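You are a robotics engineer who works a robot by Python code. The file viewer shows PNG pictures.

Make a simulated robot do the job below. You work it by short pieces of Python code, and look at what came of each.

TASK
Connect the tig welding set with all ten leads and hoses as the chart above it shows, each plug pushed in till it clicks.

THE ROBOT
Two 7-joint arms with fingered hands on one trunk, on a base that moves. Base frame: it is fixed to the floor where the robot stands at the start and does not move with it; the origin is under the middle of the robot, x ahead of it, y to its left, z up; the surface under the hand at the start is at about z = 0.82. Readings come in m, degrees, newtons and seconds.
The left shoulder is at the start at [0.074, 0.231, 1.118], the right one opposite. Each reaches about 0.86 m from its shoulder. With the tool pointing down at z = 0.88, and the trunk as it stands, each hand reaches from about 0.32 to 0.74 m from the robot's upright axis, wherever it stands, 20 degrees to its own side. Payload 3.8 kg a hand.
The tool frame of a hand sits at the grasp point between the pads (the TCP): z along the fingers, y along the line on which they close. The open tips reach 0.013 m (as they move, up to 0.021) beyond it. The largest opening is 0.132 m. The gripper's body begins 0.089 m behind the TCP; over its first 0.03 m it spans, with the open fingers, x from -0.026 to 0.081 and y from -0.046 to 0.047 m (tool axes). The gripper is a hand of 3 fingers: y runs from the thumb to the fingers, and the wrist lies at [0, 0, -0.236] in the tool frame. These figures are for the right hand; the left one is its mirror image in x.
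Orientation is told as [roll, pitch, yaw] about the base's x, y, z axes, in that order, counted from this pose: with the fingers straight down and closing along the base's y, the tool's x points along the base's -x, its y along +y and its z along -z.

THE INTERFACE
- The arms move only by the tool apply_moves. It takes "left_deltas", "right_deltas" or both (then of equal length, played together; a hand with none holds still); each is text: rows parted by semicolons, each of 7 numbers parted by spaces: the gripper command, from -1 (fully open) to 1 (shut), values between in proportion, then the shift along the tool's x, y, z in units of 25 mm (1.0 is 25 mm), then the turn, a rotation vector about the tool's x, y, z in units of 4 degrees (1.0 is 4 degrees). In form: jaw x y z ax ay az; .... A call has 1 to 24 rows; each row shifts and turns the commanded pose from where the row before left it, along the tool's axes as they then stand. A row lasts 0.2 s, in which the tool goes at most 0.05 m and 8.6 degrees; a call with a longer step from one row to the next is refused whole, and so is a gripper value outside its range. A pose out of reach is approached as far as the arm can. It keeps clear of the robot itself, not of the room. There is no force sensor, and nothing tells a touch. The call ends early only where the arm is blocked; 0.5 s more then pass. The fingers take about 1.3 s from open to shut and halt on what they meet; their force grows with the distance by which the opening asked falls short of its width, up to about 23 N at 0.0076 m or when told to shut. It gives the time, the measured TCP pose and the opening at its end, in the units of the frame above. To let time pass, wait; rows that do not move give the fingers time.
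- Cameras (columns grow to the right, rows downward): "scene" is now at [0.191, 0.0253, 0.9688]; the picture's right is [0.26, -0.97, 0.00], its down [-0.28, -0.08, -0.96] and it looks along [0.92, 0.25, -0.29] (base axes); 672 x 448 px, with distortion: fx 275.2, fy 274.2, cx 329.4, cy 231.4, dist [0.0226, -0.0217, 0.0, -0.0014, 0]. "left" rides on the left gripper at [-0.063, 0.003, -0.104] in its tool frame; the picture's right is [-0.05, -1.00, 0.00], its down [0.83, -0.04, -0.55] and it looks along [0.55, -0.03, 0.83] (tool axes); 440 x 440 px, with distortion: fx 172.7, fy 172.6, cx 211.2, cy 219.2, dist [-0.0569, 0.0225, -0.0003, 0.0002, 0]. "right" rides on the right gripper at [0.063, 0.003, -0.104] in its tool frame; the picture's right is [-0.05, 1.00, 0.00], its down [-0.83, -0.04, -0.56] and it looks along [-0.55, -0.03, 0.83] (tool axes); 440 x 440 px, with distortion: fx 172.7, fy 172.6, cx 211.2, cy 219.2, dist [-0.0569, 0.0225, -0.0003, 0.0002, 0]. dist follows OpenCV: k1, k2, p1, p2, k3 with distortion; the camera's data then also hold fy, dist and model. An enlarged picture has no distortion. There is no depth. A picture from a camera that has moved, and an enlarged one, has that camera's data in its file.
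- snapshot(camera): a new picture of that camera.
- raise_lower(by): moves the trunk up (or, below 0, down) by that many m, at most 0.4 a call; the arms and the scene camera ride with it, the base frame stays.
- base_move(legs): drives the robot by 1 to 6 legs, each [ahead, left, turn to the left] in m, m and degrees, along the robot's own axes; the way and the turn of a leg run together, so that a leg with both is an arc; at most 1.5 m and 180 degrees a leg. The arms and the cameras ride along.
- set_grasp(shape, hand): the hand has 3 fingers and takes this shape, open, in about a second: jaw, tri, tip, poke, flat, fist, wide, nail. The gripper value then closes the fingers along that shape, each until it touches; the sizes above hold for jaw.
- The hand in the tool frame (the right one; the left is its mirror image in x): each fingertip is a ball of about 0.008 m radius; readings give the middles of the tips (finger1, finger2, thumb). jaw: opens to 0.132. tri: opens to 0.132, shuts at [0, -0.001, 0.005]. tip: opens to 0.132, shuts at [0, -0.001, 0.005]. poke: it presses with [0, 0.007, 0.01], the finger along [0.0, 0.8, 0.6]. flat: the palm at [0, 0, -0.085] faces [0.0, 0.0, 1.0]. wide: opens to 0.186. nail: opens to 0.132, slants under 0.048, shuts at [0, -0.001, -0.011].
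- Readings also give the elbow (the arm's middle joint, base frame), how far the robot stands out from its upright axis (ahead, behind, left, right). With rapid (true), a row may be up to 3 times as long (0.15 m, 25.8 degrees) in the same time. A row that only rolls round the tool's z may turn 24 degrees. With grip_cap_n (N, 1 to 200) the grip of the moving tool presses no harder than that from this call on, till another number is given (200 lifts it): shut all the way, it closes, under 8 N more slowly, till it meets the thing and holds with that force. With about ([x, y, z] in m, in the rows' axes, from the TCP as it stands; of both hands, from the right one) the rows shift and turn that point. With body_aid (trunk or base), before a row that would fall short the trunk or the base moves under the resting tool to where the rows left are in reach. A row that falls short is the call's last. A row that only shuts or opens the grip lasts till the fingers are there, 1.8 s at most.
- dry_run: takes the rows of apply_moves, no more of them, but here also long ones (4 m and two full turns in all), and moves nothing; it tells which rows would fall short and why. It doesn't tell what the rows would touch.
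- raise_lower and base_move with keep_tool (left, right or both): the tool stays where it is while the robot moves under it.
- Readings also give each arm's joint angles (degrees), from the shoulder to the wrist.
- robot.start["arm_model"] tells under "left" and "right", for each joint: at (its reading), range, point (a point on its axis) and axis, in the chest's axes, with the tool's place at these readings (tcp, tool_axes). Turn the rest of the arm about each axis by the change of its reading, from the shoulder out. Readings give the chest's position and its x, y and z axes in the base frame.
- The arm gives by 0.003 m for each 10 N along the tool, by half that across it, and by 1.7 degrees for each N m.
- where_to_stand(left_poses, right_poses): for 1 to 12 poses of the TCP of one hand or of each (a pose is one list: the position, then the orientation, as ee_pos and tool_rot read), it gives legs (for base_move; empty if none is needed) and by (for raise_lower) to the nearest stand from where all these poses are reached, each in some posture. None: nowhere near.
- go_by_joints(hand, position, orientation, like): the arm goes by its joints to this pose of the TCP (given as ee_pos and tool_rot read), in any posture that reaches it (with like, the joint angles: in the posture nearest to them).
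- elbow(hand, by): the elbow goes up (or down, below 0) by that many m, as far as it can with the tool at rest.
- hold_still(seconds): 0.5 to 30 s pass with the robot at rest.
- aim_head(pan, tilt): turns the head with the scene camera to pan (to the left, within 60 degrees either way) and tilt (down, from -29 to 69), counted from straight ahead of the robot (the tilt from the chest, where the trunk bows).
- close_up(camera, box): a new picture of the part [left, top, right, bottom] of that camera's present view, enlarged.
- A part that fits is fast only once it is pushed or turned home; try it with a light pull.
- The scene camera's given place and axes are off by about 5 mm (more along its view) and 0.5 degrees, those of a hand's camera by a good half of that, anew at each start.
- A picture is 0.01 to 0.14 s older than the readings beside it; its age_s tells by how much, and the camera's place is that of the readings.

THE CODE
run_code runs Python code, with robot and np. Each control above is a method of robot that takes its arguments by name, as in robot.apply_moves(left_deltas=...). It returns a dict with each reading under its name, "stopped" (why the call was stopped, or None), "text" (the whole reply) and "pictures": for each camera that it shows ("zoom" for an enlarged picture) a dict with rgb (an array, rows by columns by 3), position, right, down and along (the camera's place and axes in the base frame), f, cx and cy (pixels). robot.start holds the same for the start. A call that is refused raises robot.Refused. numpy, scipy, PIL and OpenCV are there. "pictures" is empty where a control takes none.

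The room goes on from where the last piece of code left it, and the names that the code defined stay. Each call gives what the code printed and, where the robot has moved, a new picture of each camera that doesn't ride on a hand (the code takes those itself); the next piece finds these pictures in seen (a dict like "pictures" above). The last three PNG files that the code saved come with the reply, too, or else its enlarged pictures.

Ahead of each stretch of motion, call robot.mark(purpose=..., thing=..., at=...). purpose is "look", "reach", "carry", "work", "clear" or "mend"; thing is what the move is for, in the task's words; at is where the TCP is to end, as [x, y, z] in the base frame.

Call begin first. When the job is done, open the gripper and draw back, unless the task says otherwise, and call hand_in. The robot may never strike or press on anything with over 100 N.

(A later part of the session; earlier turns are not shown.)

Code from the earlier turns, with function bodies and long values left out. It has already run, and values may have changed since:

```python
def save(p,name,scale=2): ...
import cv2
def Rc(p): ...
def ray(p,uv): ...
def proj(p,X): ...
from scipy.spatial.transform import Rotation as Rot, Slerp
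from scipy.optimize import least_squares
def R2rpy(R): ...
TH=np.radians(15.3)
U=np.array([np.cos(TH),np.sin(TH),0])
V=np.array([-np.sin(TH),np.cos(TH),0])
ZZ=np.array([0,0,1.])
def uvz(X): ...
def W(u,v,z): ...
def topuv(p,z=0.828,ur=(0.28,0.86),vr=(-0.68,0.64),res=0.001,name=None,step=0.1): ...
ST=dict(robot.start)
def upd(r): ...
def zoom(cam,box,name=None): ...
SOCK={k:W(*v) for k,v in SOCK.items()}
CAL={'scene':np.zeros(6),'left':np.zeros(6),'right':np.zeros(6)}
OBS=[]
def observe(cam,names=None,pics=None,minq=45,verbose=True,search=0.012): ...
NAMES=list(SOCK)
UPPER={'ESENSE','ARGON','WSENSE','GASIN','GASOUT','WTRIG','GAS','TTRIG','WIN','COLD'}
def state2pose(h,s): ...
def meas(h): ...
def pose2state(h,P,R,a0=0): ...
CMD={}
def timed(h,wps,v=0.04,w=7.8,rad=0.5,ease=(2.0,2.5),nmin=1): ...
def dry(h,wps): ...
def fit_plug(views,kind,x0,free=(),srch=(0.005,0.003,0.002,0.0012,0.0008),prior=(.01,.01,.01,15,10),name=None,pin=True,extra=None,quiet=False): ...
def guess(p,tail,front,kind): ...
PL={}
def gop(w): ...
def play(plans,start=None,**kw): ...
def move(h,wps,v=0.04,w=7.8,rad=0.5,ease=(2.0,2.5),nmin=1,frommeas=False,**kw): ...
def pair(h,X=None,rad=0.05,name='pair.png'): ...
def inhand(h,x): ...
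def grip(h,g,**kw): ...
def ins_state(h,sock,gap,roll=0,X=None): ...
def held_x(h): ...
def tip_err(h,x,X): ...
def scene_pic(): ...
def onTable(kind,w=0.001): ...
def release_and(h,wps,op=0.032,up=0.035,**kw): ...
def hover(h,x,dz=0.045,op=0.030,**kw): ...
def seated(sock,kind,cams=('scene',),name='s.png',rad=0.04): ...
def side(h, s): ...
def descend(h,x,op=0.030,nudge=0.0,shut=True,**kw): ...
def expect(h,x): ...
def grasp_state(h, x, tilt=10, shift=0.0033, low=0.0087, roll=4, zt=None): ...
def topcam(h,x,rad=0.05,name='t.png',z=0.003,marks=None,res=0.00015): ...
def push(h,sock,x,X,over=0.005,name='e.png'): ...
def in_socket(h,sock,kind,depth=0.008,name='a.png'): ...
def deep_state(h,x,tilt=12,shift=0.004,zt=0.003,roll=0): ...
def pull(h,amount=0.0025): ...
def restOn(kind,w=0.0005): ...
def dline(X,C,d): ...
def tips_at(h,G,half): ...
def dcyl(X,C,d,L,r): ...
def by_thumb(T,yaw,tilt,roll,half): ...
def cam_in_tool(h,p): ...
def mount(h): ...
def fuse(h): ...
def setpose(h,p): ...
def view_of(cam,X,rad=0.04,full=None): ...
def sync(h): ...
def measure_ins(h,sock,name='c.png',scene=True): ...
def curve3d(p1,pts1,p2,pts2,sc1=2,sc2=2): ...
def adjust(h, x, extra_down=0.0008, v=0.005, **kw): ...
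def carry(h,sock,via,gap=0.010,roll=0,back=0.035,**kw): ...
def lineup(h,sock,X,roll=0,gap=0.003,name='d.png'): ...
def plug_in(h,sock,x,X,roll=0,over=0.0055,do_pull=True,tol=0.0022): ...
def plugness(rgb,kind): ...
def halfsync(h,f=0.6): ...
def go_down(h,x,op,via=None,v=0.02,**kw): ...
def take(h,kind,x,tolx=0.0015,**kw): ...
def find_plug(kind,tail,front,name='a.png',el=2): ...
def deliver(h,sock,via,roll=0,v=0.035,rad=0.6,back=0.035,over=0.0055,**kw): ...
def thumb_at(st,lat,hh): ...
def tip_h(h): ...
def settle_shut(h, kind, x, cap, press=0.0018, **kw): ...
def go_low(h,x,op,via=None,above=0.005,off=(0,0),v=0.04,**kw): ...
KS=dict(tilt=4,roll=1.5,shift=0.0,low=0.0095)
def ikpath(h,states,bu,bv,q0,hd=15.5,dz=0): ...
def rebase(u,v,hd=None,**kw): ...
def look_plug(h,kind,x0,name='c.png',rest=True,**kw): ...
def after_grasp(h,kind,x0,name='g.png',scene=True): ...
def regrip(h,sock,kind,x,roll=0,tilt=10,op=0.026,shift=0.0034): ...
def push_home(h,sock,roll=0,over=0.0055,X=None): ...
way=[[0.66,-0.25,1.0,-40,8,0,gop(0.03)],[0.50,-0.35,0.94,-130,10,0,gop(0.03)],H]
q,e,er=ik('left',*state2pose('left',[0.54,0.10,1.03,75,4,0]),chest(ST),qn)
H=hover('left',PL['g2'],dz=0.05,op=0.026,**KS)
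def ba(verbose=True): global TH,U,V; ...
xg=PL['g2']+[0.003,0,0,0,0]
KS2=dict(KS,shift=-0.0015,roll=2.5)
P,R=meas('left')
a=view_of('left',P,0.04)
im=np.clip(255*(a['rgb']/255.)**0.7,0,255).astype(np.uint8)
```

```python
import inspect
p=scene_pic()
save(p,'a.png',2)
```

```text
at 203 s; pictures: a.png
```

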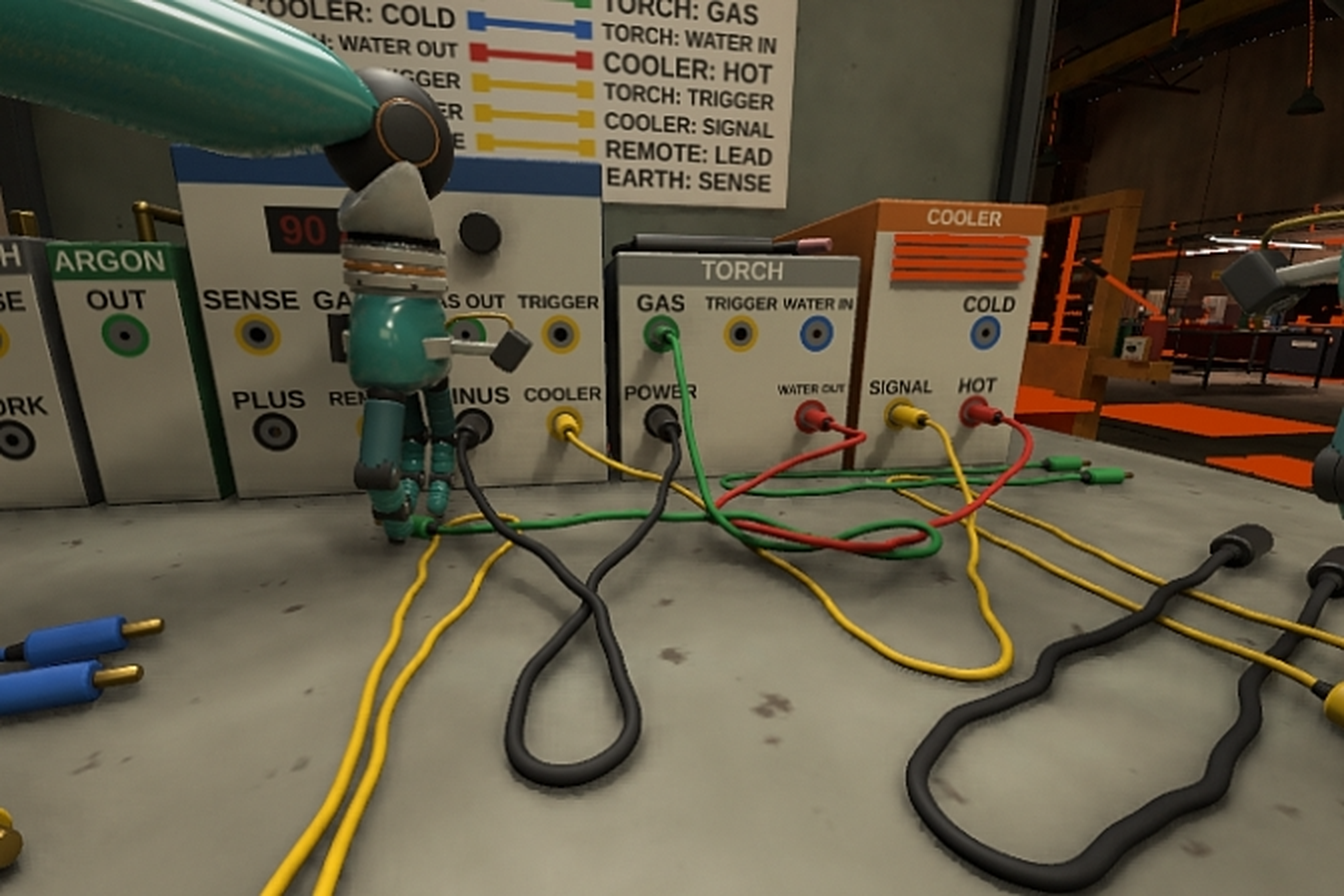

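```python
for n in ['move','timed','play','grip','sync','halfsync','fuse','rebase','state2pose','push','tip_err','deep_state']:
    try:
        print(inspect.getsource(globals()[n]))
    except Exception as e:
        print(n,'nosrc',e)
x=look_plug('left','green',np.r_[0.7025,0.0417,0.8294,61,0]); print(x)
now=pose2state('left',*meas('left'),a0=85); print(now)
topcam('left',x,marks=(now,0.029))
```

```text
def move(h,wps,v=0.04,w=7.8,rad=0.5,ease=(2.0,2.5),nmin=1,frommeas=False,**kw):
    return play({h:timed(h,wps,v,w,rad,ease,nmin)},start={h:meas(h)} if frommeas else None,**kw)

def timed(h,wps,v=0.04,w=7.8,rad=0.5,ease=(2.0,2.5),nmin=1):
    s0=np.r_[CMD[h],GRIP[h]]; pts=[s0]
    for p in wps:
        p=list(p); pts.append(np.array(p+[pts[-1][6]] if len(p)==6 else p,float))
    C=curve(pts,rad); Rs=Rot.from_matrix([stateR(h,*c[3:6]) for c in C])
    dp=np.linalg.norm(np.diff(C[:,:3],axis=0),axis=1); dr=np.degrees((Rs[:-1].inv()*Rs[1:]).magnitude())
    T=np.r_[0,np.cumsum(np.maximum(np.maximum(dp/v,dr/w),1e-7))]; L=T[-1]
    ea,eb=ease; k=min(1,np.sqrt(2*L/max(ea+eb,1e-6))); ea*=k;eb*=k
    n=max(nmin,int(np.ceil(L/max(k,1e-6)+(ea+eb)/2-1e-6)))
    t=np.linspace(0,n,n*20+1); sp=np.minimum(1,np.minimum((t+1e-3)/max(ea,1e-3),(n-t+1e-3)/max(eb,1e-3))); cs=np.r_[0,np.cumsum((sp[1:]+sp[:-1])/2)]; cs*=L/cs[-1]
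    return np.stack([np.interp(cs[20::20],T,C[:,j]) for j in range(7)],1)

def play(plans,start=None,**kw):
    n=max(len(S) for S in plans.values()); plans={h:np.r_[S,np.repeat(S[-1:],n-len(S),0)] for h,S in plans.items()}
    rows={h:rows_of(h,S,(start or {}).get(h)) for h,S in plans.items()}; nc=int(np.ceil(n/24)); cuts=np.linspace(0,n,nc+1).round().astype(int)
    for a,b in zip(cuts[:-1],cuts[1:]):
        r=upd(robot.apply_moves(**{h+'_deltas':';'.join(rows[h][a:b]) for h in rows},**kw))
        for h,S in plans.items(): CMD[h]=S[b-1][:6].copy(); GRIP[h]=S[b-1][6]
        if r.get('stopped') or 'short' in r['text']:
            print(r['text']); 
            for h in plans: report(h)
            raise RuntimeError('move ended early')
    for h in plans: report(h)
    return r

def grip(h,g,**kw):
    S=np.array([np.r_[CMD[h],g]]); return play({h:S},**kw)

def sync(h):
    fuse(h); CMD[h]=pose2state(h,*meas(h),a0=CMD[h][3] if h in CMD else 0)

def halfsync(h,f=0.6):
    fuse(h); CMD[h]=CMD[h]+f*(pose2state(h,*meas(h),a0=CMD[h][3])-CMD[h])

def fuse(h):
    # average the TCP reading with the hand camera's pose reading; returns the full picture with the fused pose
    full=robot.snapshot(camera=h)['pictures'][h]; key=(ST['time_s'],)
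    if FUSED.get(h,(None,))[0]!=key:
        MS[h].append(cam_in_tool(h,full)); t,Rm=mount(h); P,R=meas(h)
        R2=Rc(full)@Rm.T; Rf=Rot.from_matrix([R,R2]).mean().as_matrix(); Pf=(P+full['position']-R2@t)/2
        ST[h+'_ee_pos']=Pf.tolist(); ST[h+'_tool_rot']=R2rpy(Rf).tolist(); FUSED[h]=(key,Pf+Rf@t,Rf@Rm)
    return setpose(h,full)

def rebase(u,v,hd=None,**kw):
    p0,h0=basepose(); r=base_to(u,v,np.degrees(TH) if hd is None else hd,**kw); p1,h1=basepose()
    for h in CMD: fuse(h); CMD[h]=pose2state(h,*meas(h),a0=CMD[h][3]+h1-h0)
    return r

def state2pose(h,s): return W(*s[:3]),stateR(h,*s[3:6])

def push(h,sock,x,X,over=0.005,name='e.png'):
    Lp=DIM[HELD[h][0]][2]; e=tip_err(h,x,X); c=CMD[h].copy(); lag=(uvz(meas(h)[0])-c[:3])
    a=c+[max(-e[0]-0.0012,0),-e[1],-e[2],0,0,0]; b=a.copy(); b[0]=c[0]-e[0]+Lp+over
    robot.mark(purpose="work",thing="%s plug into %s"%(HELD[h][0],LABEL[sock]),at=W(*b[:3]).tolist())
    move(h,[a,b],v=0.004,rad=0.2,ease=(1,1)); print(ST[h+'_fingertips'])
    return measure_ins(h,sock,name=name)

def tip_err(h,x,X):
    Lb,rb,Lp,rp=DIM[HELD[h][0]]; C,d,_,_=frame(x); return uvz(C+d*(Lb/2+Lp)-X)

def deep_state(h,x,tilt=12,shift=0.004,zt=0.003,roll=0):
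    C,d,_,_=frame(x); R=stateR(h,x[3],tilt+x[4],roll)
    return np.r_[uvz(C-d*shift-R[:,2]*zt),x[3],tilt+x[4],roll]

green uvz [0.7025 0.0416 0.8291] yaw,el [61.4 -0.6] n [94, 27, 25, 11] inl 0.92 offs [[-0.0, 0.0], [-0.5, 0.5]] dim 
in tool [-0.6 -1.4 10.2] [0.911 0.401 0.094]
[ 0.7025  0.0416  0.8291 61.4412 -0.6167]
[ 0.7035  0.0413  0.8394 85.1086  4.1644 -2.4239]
at 203 s; pictures: c.png, t.png
```

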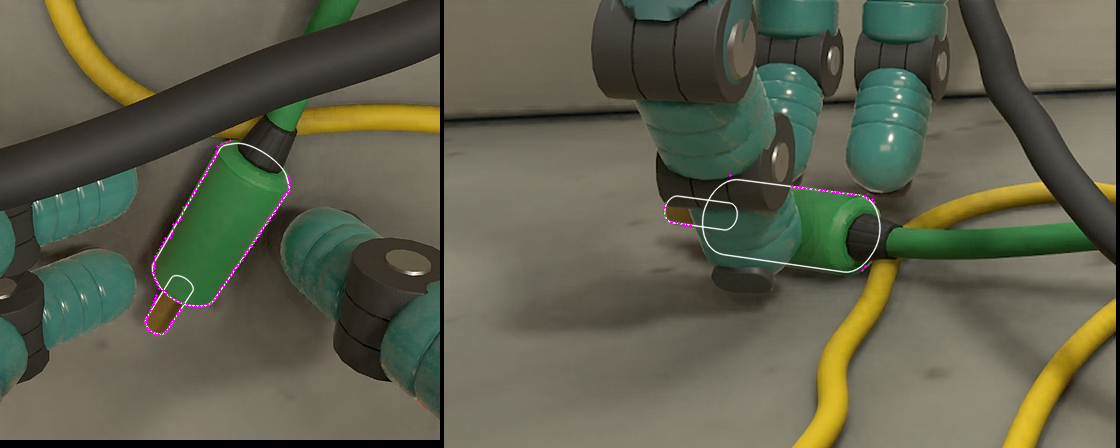

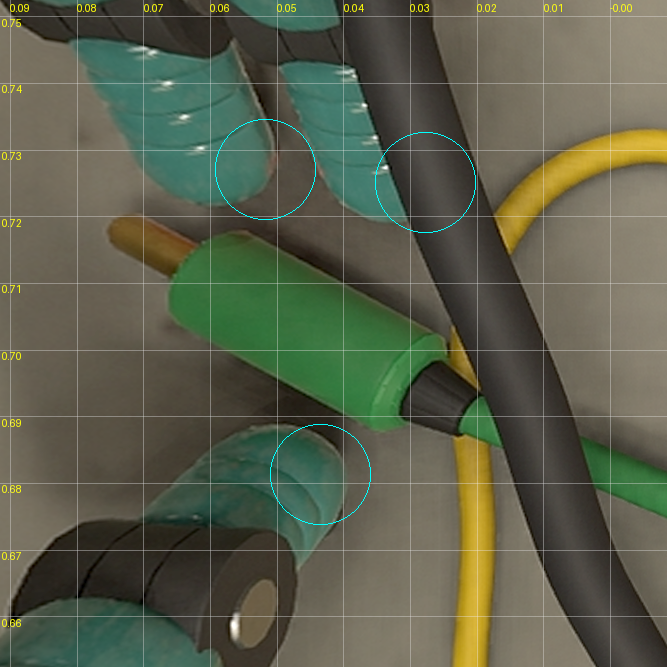

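```python
h='left'
b=CMD[h].copy(); b[2]-=0.0058; b[0]-=0.0008
robot.mark(purpose="reach",thing="second plug of the green hose",at=W(*b[:3]).tolist())
rows=list(timed(h,[b],v=0.004,w=4,ease=(1,1)))
play({h:np.array(rows+[rows[-1],np.r_[b,1.0]])},grip_cap_n=10)
x0=np.r_[uvz(meas(h)[0])[:2],0.829,85,0]
x=after_grasp(h,'green',x0); print('tips over table',tip_h(h), ST['left_opening'])
```

```text
left t 205.3 uvz [0.7028 0.0414 0.8354] err mm [-0.2 -0.6  0.8] rot err [0.2 0.1 0. ] open 0.0125 q [113.2, 43.5, -87.3, 77.0, 93.1, -80.9, 52.7]
[[-0.0113, 0.0124, 0.0055], [0.0125, 0.0138, 0.0055], [0.0001, -0.0166, 0.0037]]
green uvz [0.7018 0.0418 0.829 ] yaw,el [80.1 -0.3] n [76, 26, 48, 27] inl 0.86 offs [[-0.0, 0.0], [0.0, 0.7]] dim 
in hand [-0.8 -1.3  6.4] [0.993 0.085 0.082]
tips over table [0.009  0.0108 0.0104] 0.0125
at 205 s; pictures: scene, g.png
```

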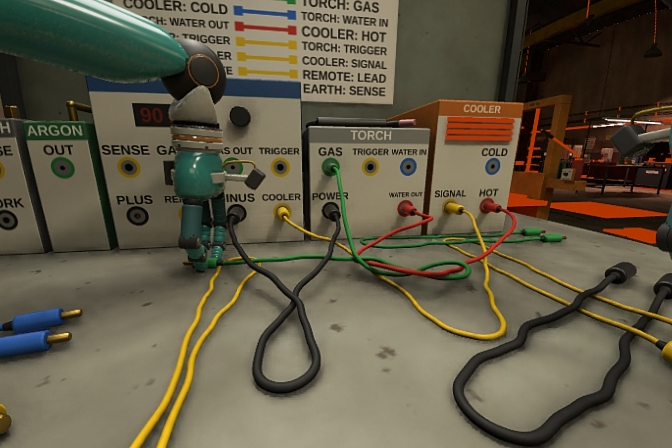

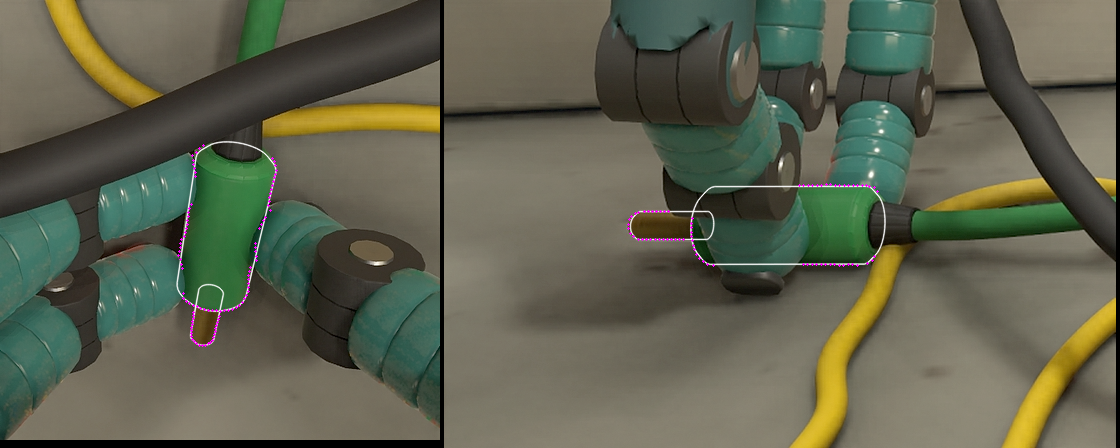

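```python
s=scene_pic(); topuv(s,z=0.825,ur=(0.33,0.83),vr=(-0.62,0.25),res=0.0007,name='a.png',step=0.05)
h='left'
wps=[[0.66,0.055,0.843,90,4,-2.5],[0.55,0.055,0.844,103,4,-2],[0.45,0.025,0.844,115,4,-2],[0.422,-0.03,0.845,118,4,-2],[0.425,-0.125,0.845,118,4,-2],[0.43,-0.125,0.95,100,8,-2],[0.52,-0.03,0.975,40,10,-20],[0.70,0.011,0.97,0,8,-45],list(ins_state(h,'GASOUT',0,-45))]
print(ins_state(h,'GASOUT',0,-45))
ikpath(h,wps,0.114,-0.059,ST['left_joints'] if 'left_joints' in ST else [113.2, 43.5, -87.3, 77.0, 93.1, -80.9, 52.7],hd=16.4)
dry(h,wps)
print([ (j['range']) for j in robot.start['arm_model']['left']['joints']] if 'joints' in robot.start['arm_model']['left'] else robot.start['arm_model']['left'])
```

```text
[  0.7775   0.0132   0.9662   6.9164  -0.1964 -45.    ]
[ 0.66   0.055  0.843 90.     4.    -2.5  ] [114.  51. -88.  93.  93. -80.  66.] 0.0 0.0
[  0.55    0.055   0.844 103.      4.     -2.   ] [116.  57. -89. 117.  92. -80.  97.] 0.0 0.0
[  0.45    0.025   0.844 115.      4.     -2.   ] [119.  52. -90. 133.  92. -78. 130.] 0.0 0.0
[  0.422  -0.03    0.845 118.      4.     -2.   ] [123.  40. -90. 130.  94. -77. 142.] 0.0 0.0
[  0.425  -0.125   0.845 118.      4.     -2.   ] [126.  24. -89. 113.  98. -77. 141.] 0.0 0.0
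[  0.43   -0.125   0.95  100.      8.     -2.   ] [137.  27. -82. 108. 112. -87. 118.] 0.0 0.0
[  0.52   -0.03    0.975  40.     10.    -20.   ] [128.  56. -76. 132.  88. -81.  58.] 0.0 0.0
[  0.7     0.011   0.97    0.      8.    -45.   ] [ 87.  59. -41.  93. 104. -68. -39.] 0.0 0.0
[  0.777   0.013   0.966   6.916  -0.196 -45.   ] [ 96.  47. -43.  63. 106. -78. -51.] 0.0 0.0
every row is in reach
left fingertips at the last pose, as now bent (base frame): [[0.736, 0.213, 0.969], [0.759, 0.222, 0.97], [0.739, 0.237, 0.95]]
{'at': [168.32, 80.47, -75.51, 111.69, -28.11, 115.16, -5.56], 'range': [[-66.0, 170.0], [-23.0, 147.0], [-147.0, 147.0], [2.0, 144.0], [-164.0, 164.0], [-115.0, 115.0], [-172.0, 172.0]], 'point': [[0.02, 0.1739, 0.0], [0.0241, 0.231, 0.0386], [0.0329, 0.3009, 0.1048], [0.0514, 0.444, 0.2808], [0.0437, 0.3707, 0.348], [0.0238, 0.1886, 0.4339], [0.0468, 0.1885, 0.3839]], 'axis': [[0.0, -0.9553, -0.2955], [-0.9793, -0.0598, 0.1934], [-0.091, -0.7232, -0.6846], [0.9934, -0.1142, -0.0114], [0.0986, 0.9002, -0.4243], [0.9039, 0.0973, 0.4165], [-0.4186, 0.0016, 0.9081]], 'slides': [False, False, False, False, False, False, False], 'tcp': [0.1227, 0.1882, 0.2193], 'tool_axes': [[-0.9081, -0.0004, -0.4187], [0.0003, 1.0, -0.0016], [0.4186, -0.0016, -0.9081]]}
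at 205 s; pictures: scene, a.png
```

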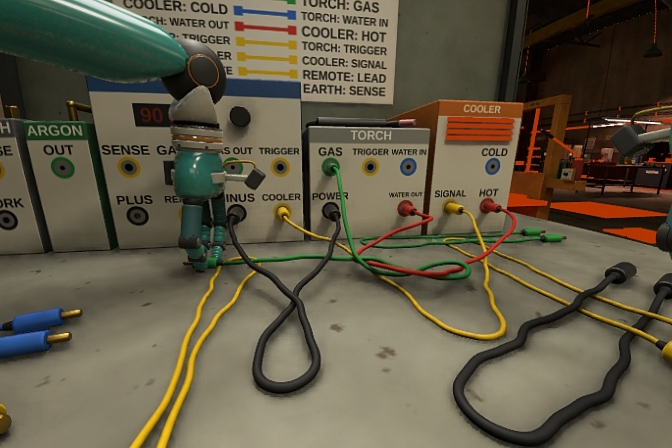

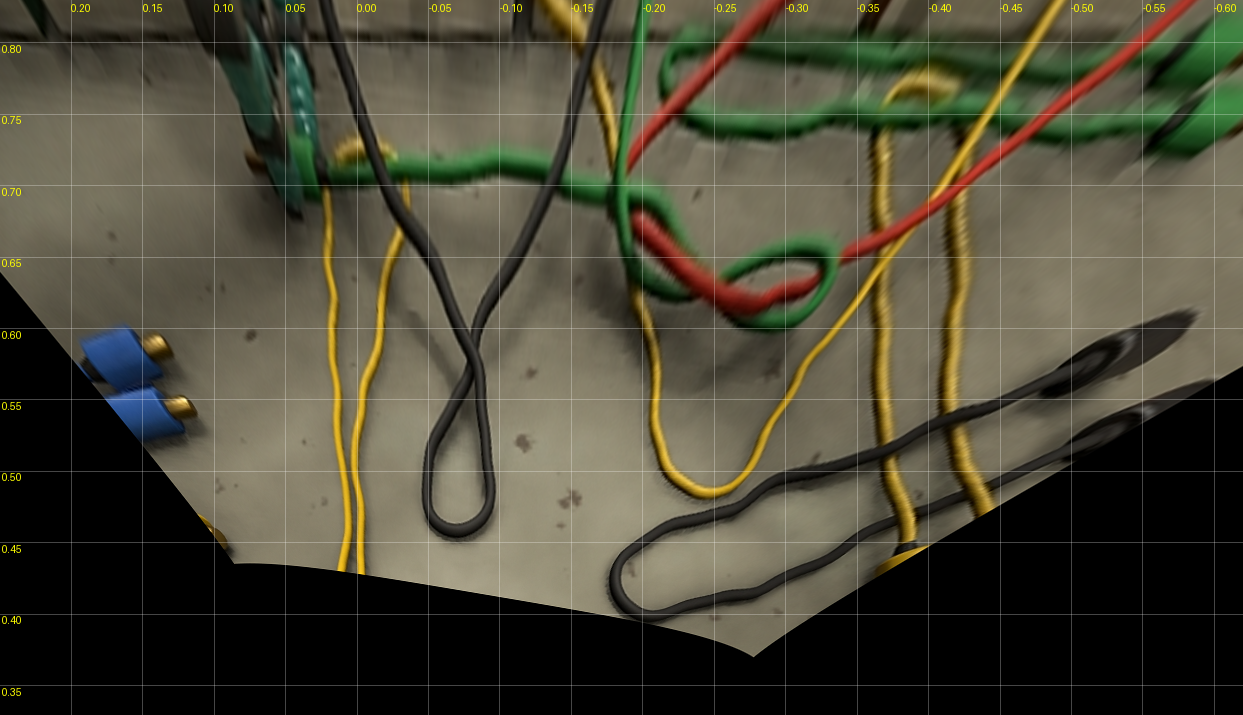

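```python
z=zoom('scene',[330,220,490,300],'a.png')
f=fuse('left'); save(f,'b.png',2)
f=fuse('right'); save(f,'c.png',2)
```

```text
at 205 s; pictures: b.png, c.png
```

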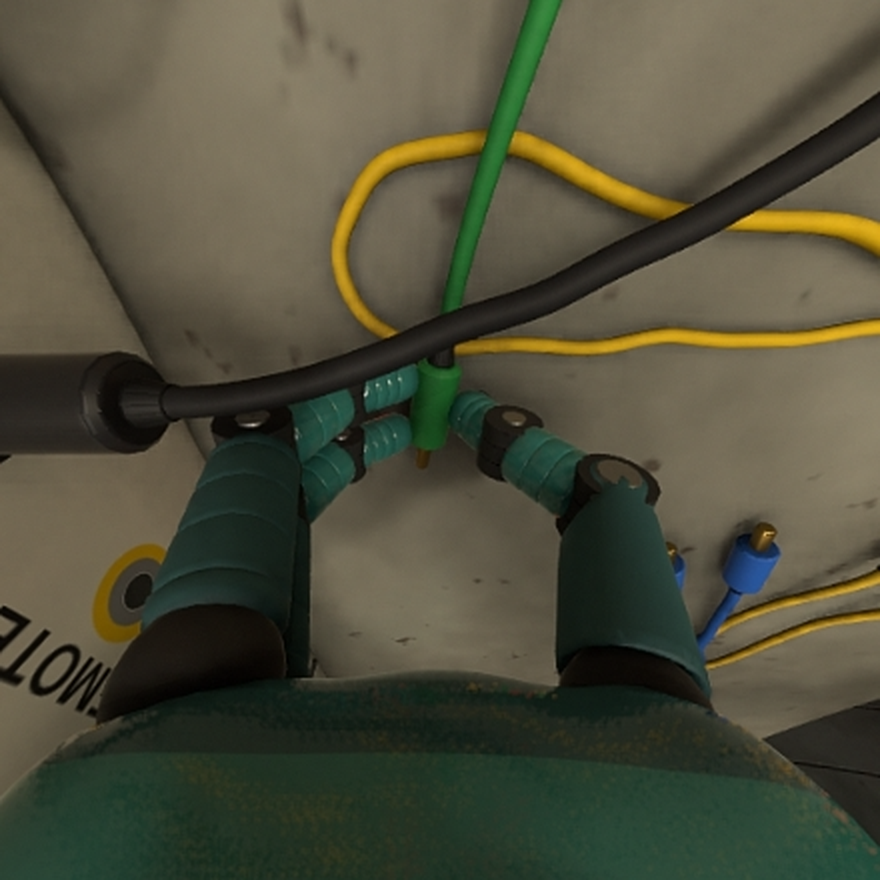

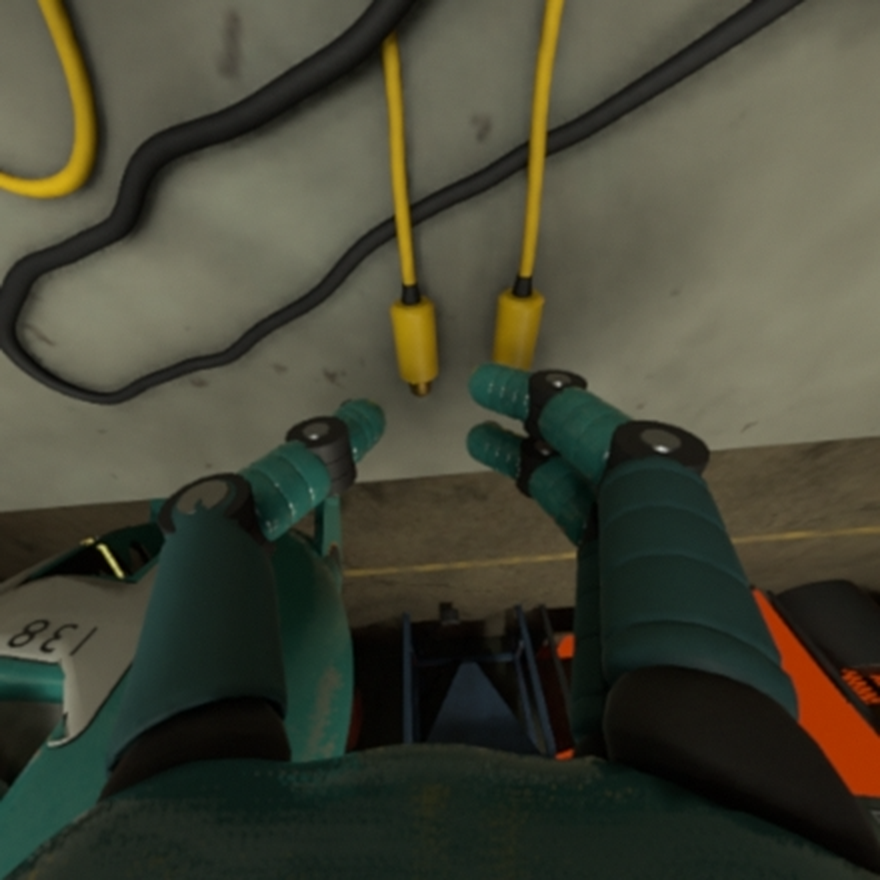

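```python
z=zoom('scene',[330,220,490,300]); save(z,'a.png',2)
```

```text
at 205 s; pictures: a.png
```

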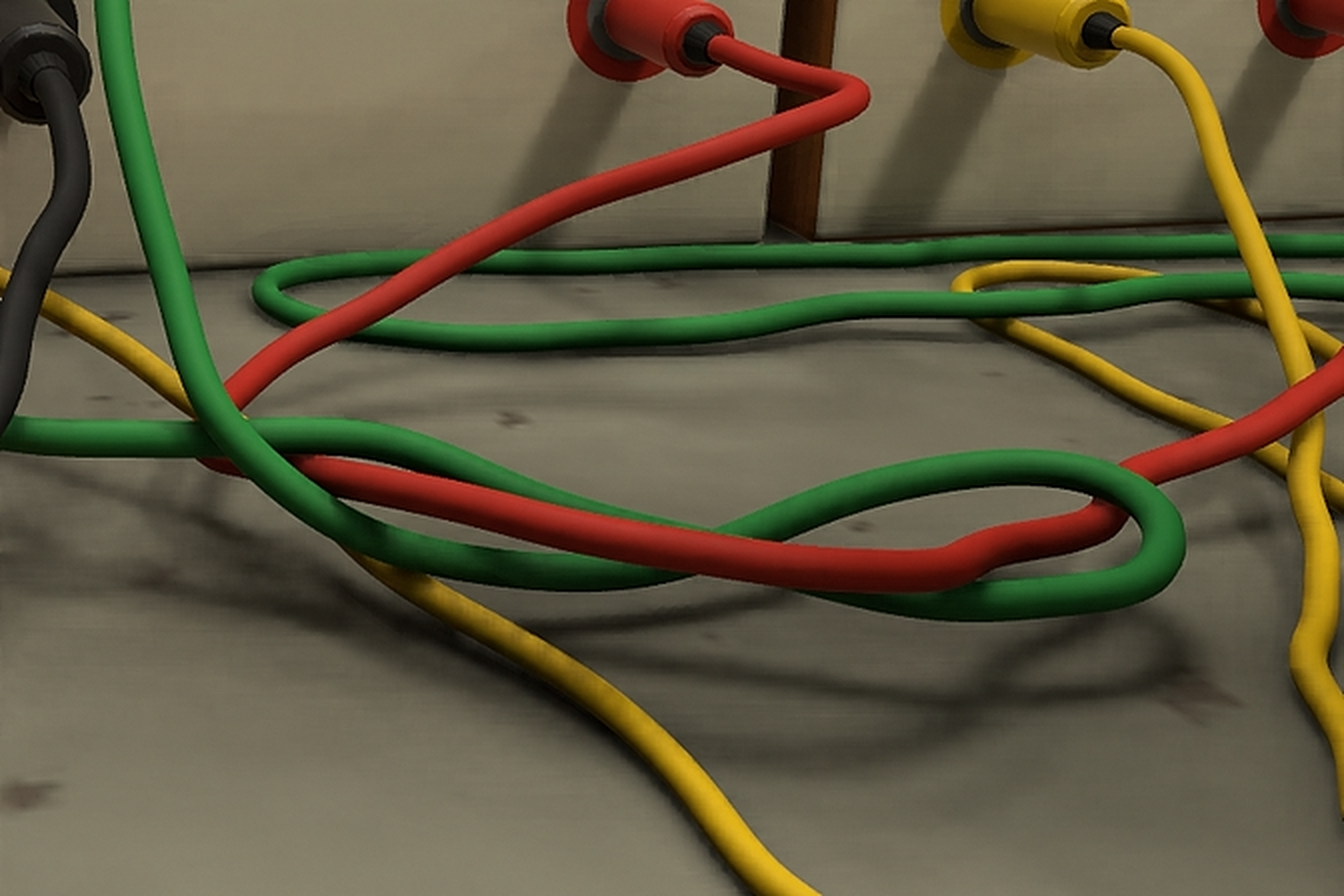

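```python
h='left'
robot.mark(purpose="carry",thing="green plug to welder GAS OUT",at=W(*ins_state(h,'GASOUT',0,-45)[:3]).tolist())
c=CMD[h].copy()
wps=[[c[0]-0.004,c[1]+0.006,0.843,86,4,-2.5],[0.66,0.058,0.844,90,4,-2.5],[0.55,0.055,0.844,103,4,-2],[0.45,0.025,0.844,115,4,-2],[0.422,-0.03,0.845,118,4,-2],[0.425,-0.12,0.845,122,4,-2]]
move(h,wps,v=0.022,w=5,rad=0.6,ease=(2.5,2.5),grip_cap_n=12)
x=after_grasp(h,'green',held_x(h),scene=False)
save(scene_pic(),'a.png',2)
```

```text
left t 210.1 uvz [ 0.4252 -0.1202  0.8432] err mm [ 0.2 -0.2 -1.8] rot err [ 0.4 -0.   0. ] open 0.0129 q [122.9, 24.9, -86.3, 112.8, 96.2, -80.8, 144.5]
[[-0.0113, 0.0124, 0.0055], [0.0122, 0.0122, 0.0051], [0.0, -0.0156, 0.0027]]
green uvz [ 0.4246 -0.1213  0.8365] yaw,el [119.4   0.8] n [66, 26] inl 0.87 offs [[0.0, 0.0]] dim 
in hand [-1.5 -1.2  6.2] [0.997 0.046 0.062]
at 210 s; pictures: scene, g.png, a.png
```

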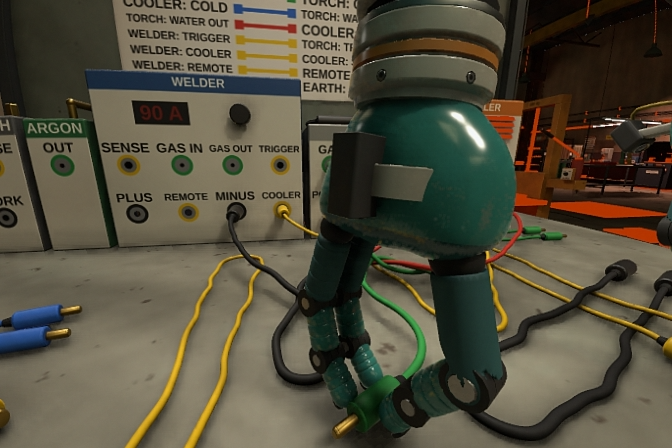

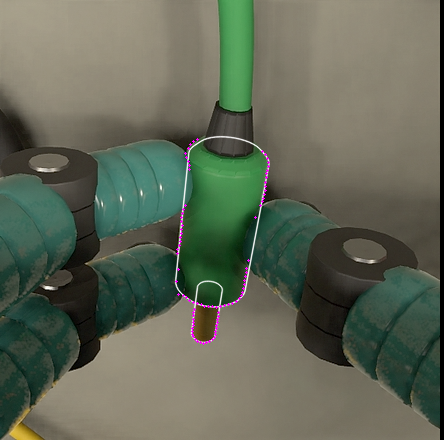

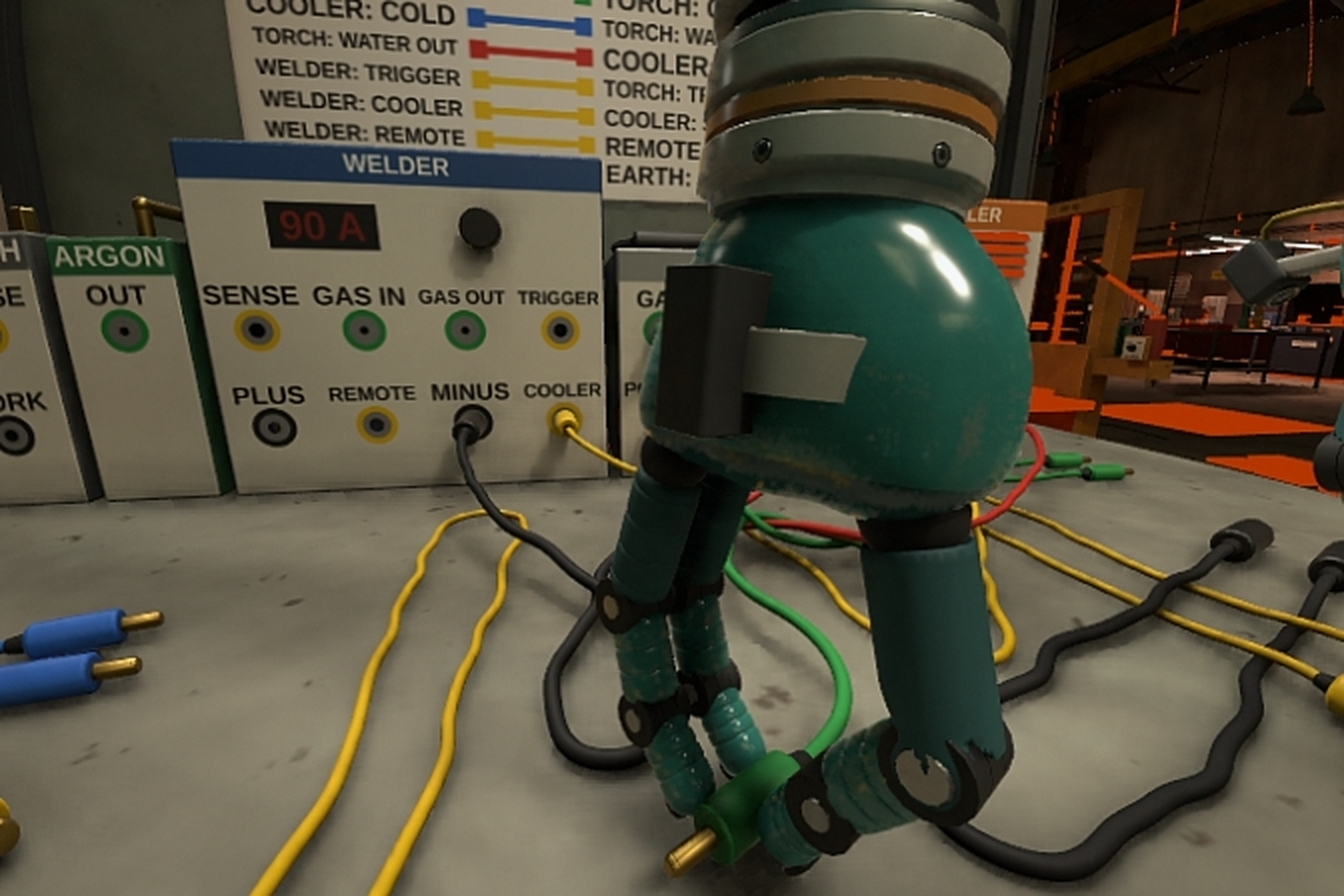

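```python
h='left'
ROLL=-50
I=ins_state(h,'GASOUT',0.012,ROLL); print(I)
via=[[0.432,-0.112,0.90,116,5,-2],[0.475,-0.055,0.955,92,8,-4],[0.58,0.015,0.98,50,8,-20],[0.68,0.025,0.975,15,5,-42]]
wps=via+[list(I+[-0.035,0,0.004,0,3,0]),list(I+[0,0,0,0,3,0]),list(I+[0.027,0,0,0,10,0])]
ikpath(h,wps,0.114,-0.059,[122.9, 24.9, -86.3, 112.8, 96.2, -80.8, 144.5],hd=16.4)
dry(h,wps)
```

```text
[  0.7663   0.0136   0.9656   4.1291   0.4129 -50.    ]
[  0.432  -0.112   0.9   116.      5.     -2.   ] [132.  29. -86. 113. 106. -80. 136.] 0.0 0.0
[ 0.475 -0.055  0.955 92.     8.    -4.   ] [135.  40. -84. 116. 109. -87. 105.] 0.0 0.0
[  0.58    0.015   0.98   50.      8.    -20.   ] [124.  63. -77. 125.  88. -80.  52.] 0.0 0.0
[  0.68    0.025   0.975  15.      5.    -42.   ] [ 90.  67. -47. 105.  98. -62. -17.] 0.0 0.0
[  0.731   0.014   0.97    4.129   3.413 -50.   ] [ 85.  53. -36.  82. 105. -72. -45.] 0.0 0.0
[  0.766   0.014   0.966   4.129   3.413 -50.   ] [ 89.  49. -37.  70. 105. -74. -51.] 0.0 0.0
[  0.793   0.014   0.966   4.129  10.413 -50.   ] [ 88.  48. -35.  70.  99. -69. -49.] 0.0 0.0
every row is in reach
left fingertips at the last pose, as now bent (base frame): [[0.753, 0.218, 0.97], [0.774, 0.23, 0.973], [0.756, 0.241, 0.952]]
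at 210 s; pictures: scene
```

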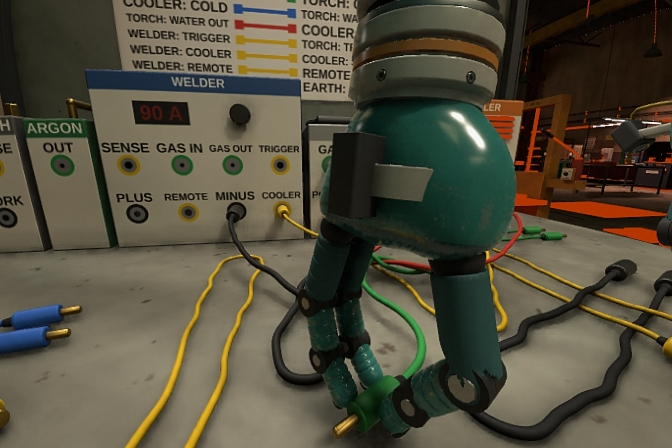

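```python
h='left'
robot.mark(purpose="carry",thing="green plug to welder GAS OUT",at=W(*I[:3]).tolist())
wps=via+[list(I+[-0.035,0,0.004,0,2,0]),list(I+[-0.003,0,0,0,2,0])]
move(h,wps,v=0.026,w=6.5,rad=0.6,ease=(2.5,3),grip_cap_n=13)
print(ST['left_fingertips'])
if ST['left_opening']>0.006:
    x,X=measure_ins(h,'GASOUT')
save(scene_pic(),'a.png',2)
```

```text
left t 216.0 uvz [0.763  0.0116 0.9613] err mm [-0.3 -2.  -4.3] rot err [-0.   0.3 -0.1] open 0.0 q [98.2, 54.1, -56.6, 67.6, 121.7, -66.2, -57.1]
[[-0.0119, 0.0018, 0.0041], [0.0113, 0.0022, 0.0038], [0.0007, -0.004, 0.0028]]
at 216 s; pictures: scene, a.png
```

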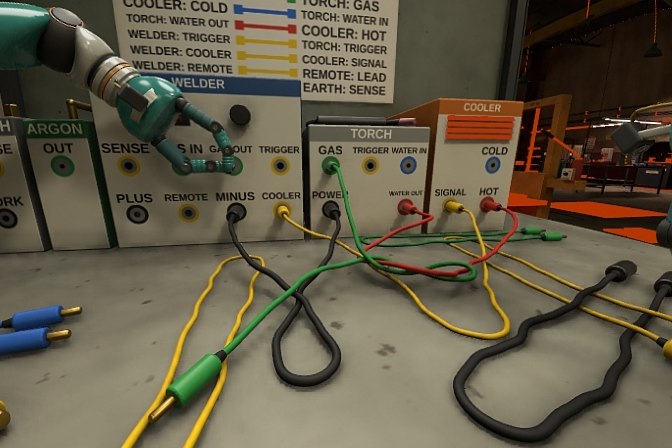

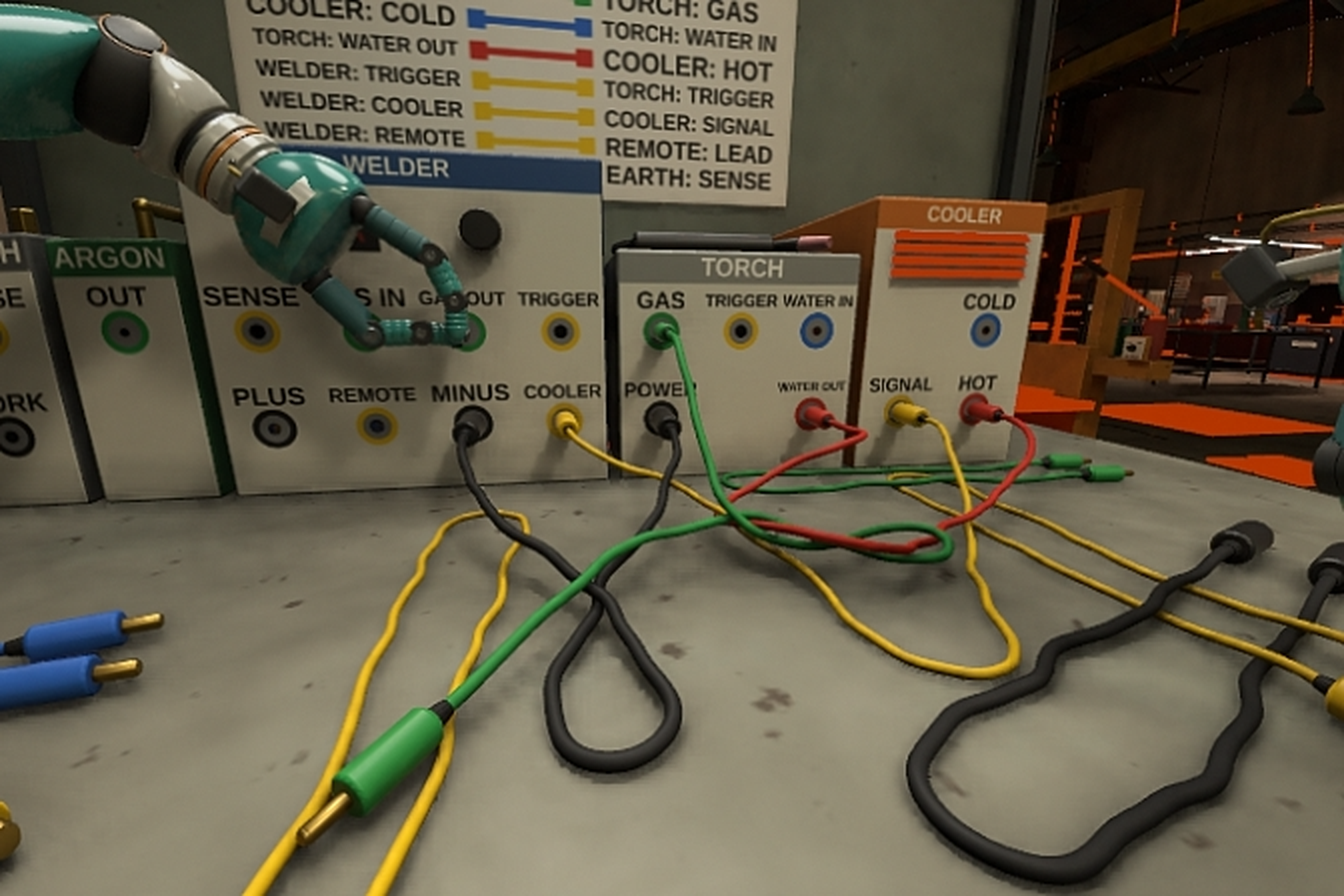

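```python
s=scene_pic(); g=guess(s,(217,359),(172,398),'green'); print(g)
x,_=fit_plug([view_of('scene',W(*g[:3]),0.05)],'green',g,name='a.png',prior=(.01,.01,.006,15,8)); print(x)
x2,_=fit_plug([view_of('scene',W(*g[:3]),0.05)],'green',g,name='b.png',extra=restOn('green'),prior=(.01,.01,.01,15,4)); print(x2)
PL['g2']=x
topuv(s,z=0.825,ur=(0.40,0.56),vr=(-0.10,0.10),res=0.0002,name='c.png',step=0.02)
```

```text
[  0.4712  -0.0099   0.8284 147.9672   0.    ]
green uvz [ 0.4643 -0.0115  0.8322] yaw,el [149.6  -0.7] n [89, 17] inl 0.95 offs [[-0.0, -0.3]] dim 
[  0.4643  -0.0115   0.8322 149.563   -0.7057]
green uvz [ 0.467  -0.01    0.8289] yaw,el [148.1  -1.8] n [7, 4] inl 0.91 offs [[0.1, -0.1]] dim 
[  0.467   -0.01     0.8289 148.0921  -1.8389]
at 216 s; pictures: a.png, b.png, c.png
```

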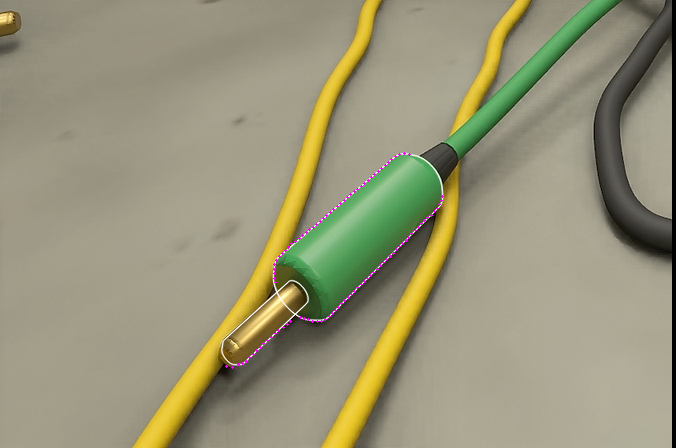

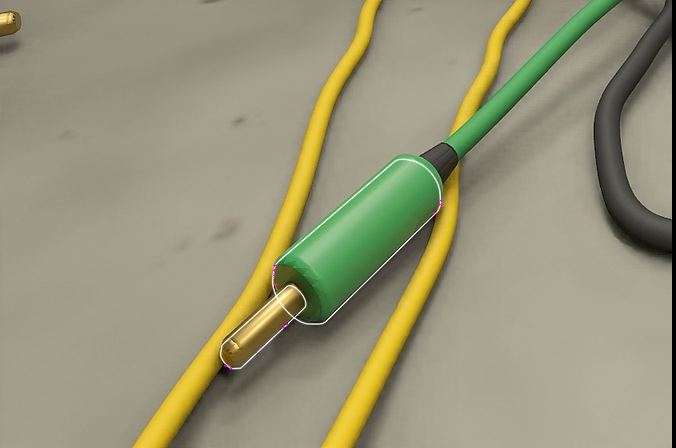

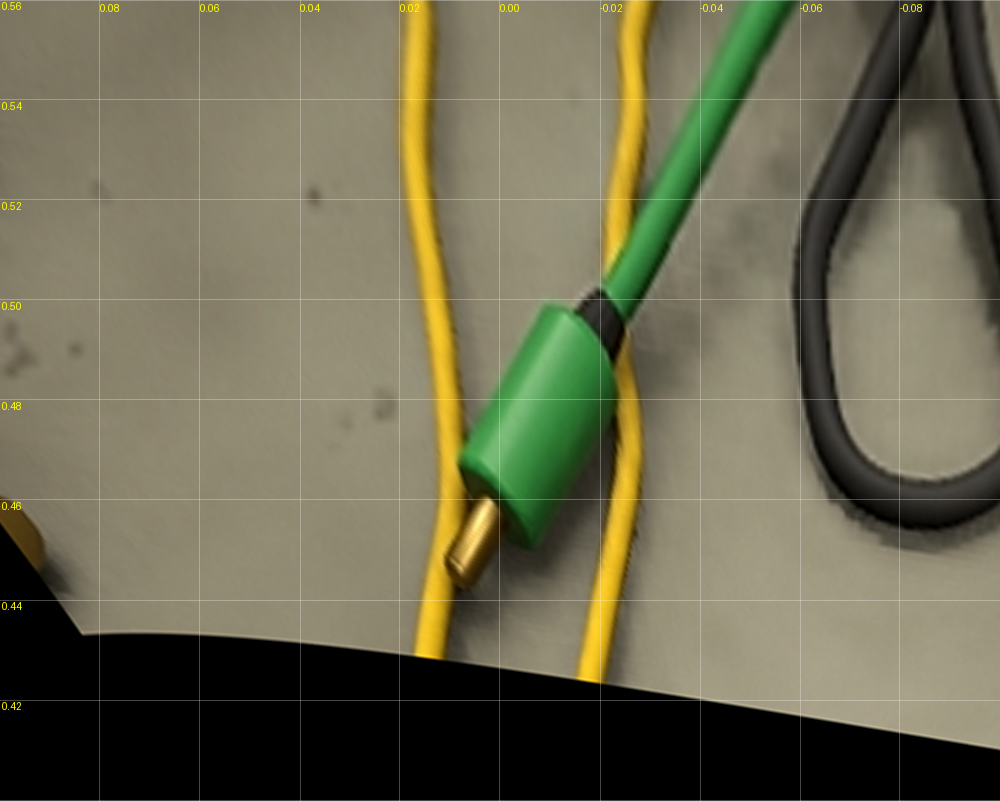

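```python
h='left'
halfsync(h)
Hh=[0.508,-0.033,0.892,149,4,0]
robot.mark(purpose="mend",thing="green hose whose plug slipped",at=W(0.508,-0.033,0.84).tolist())
wps=[[0.72,0.015,0.965,12,4,-42,1.0],[0.62,0.0,0.95,70,4,-15,gop(0.02)],Hh+[gop(0.024)]]
dry(h,wps)
move(h,wps,v=0.04,w=8.4,rad=0.6)
f=fuse('left'); save(f,'b.png',2)
save(scene_pic(),'a.png',2)
```

```text
every row is in reach
left fingertips at the last pose, as now bent (base frame): [[0.51, 0.11, 0.888], [0.487, 0.116, 0.889], [0.497, 0.107, 0.89]]
left t 220.7 uvz [ 0.5095 -0.0316  0.893 ] err mm [1.5 1.4 1. ] rot err [ 0.3 -0.2 -0. ] open 0.023 q [119.7, 45.4, -82.4, 112.2, 101.8, -84.1, 150.2]
at 221 s; pictures: scene, b.png, a.png
```

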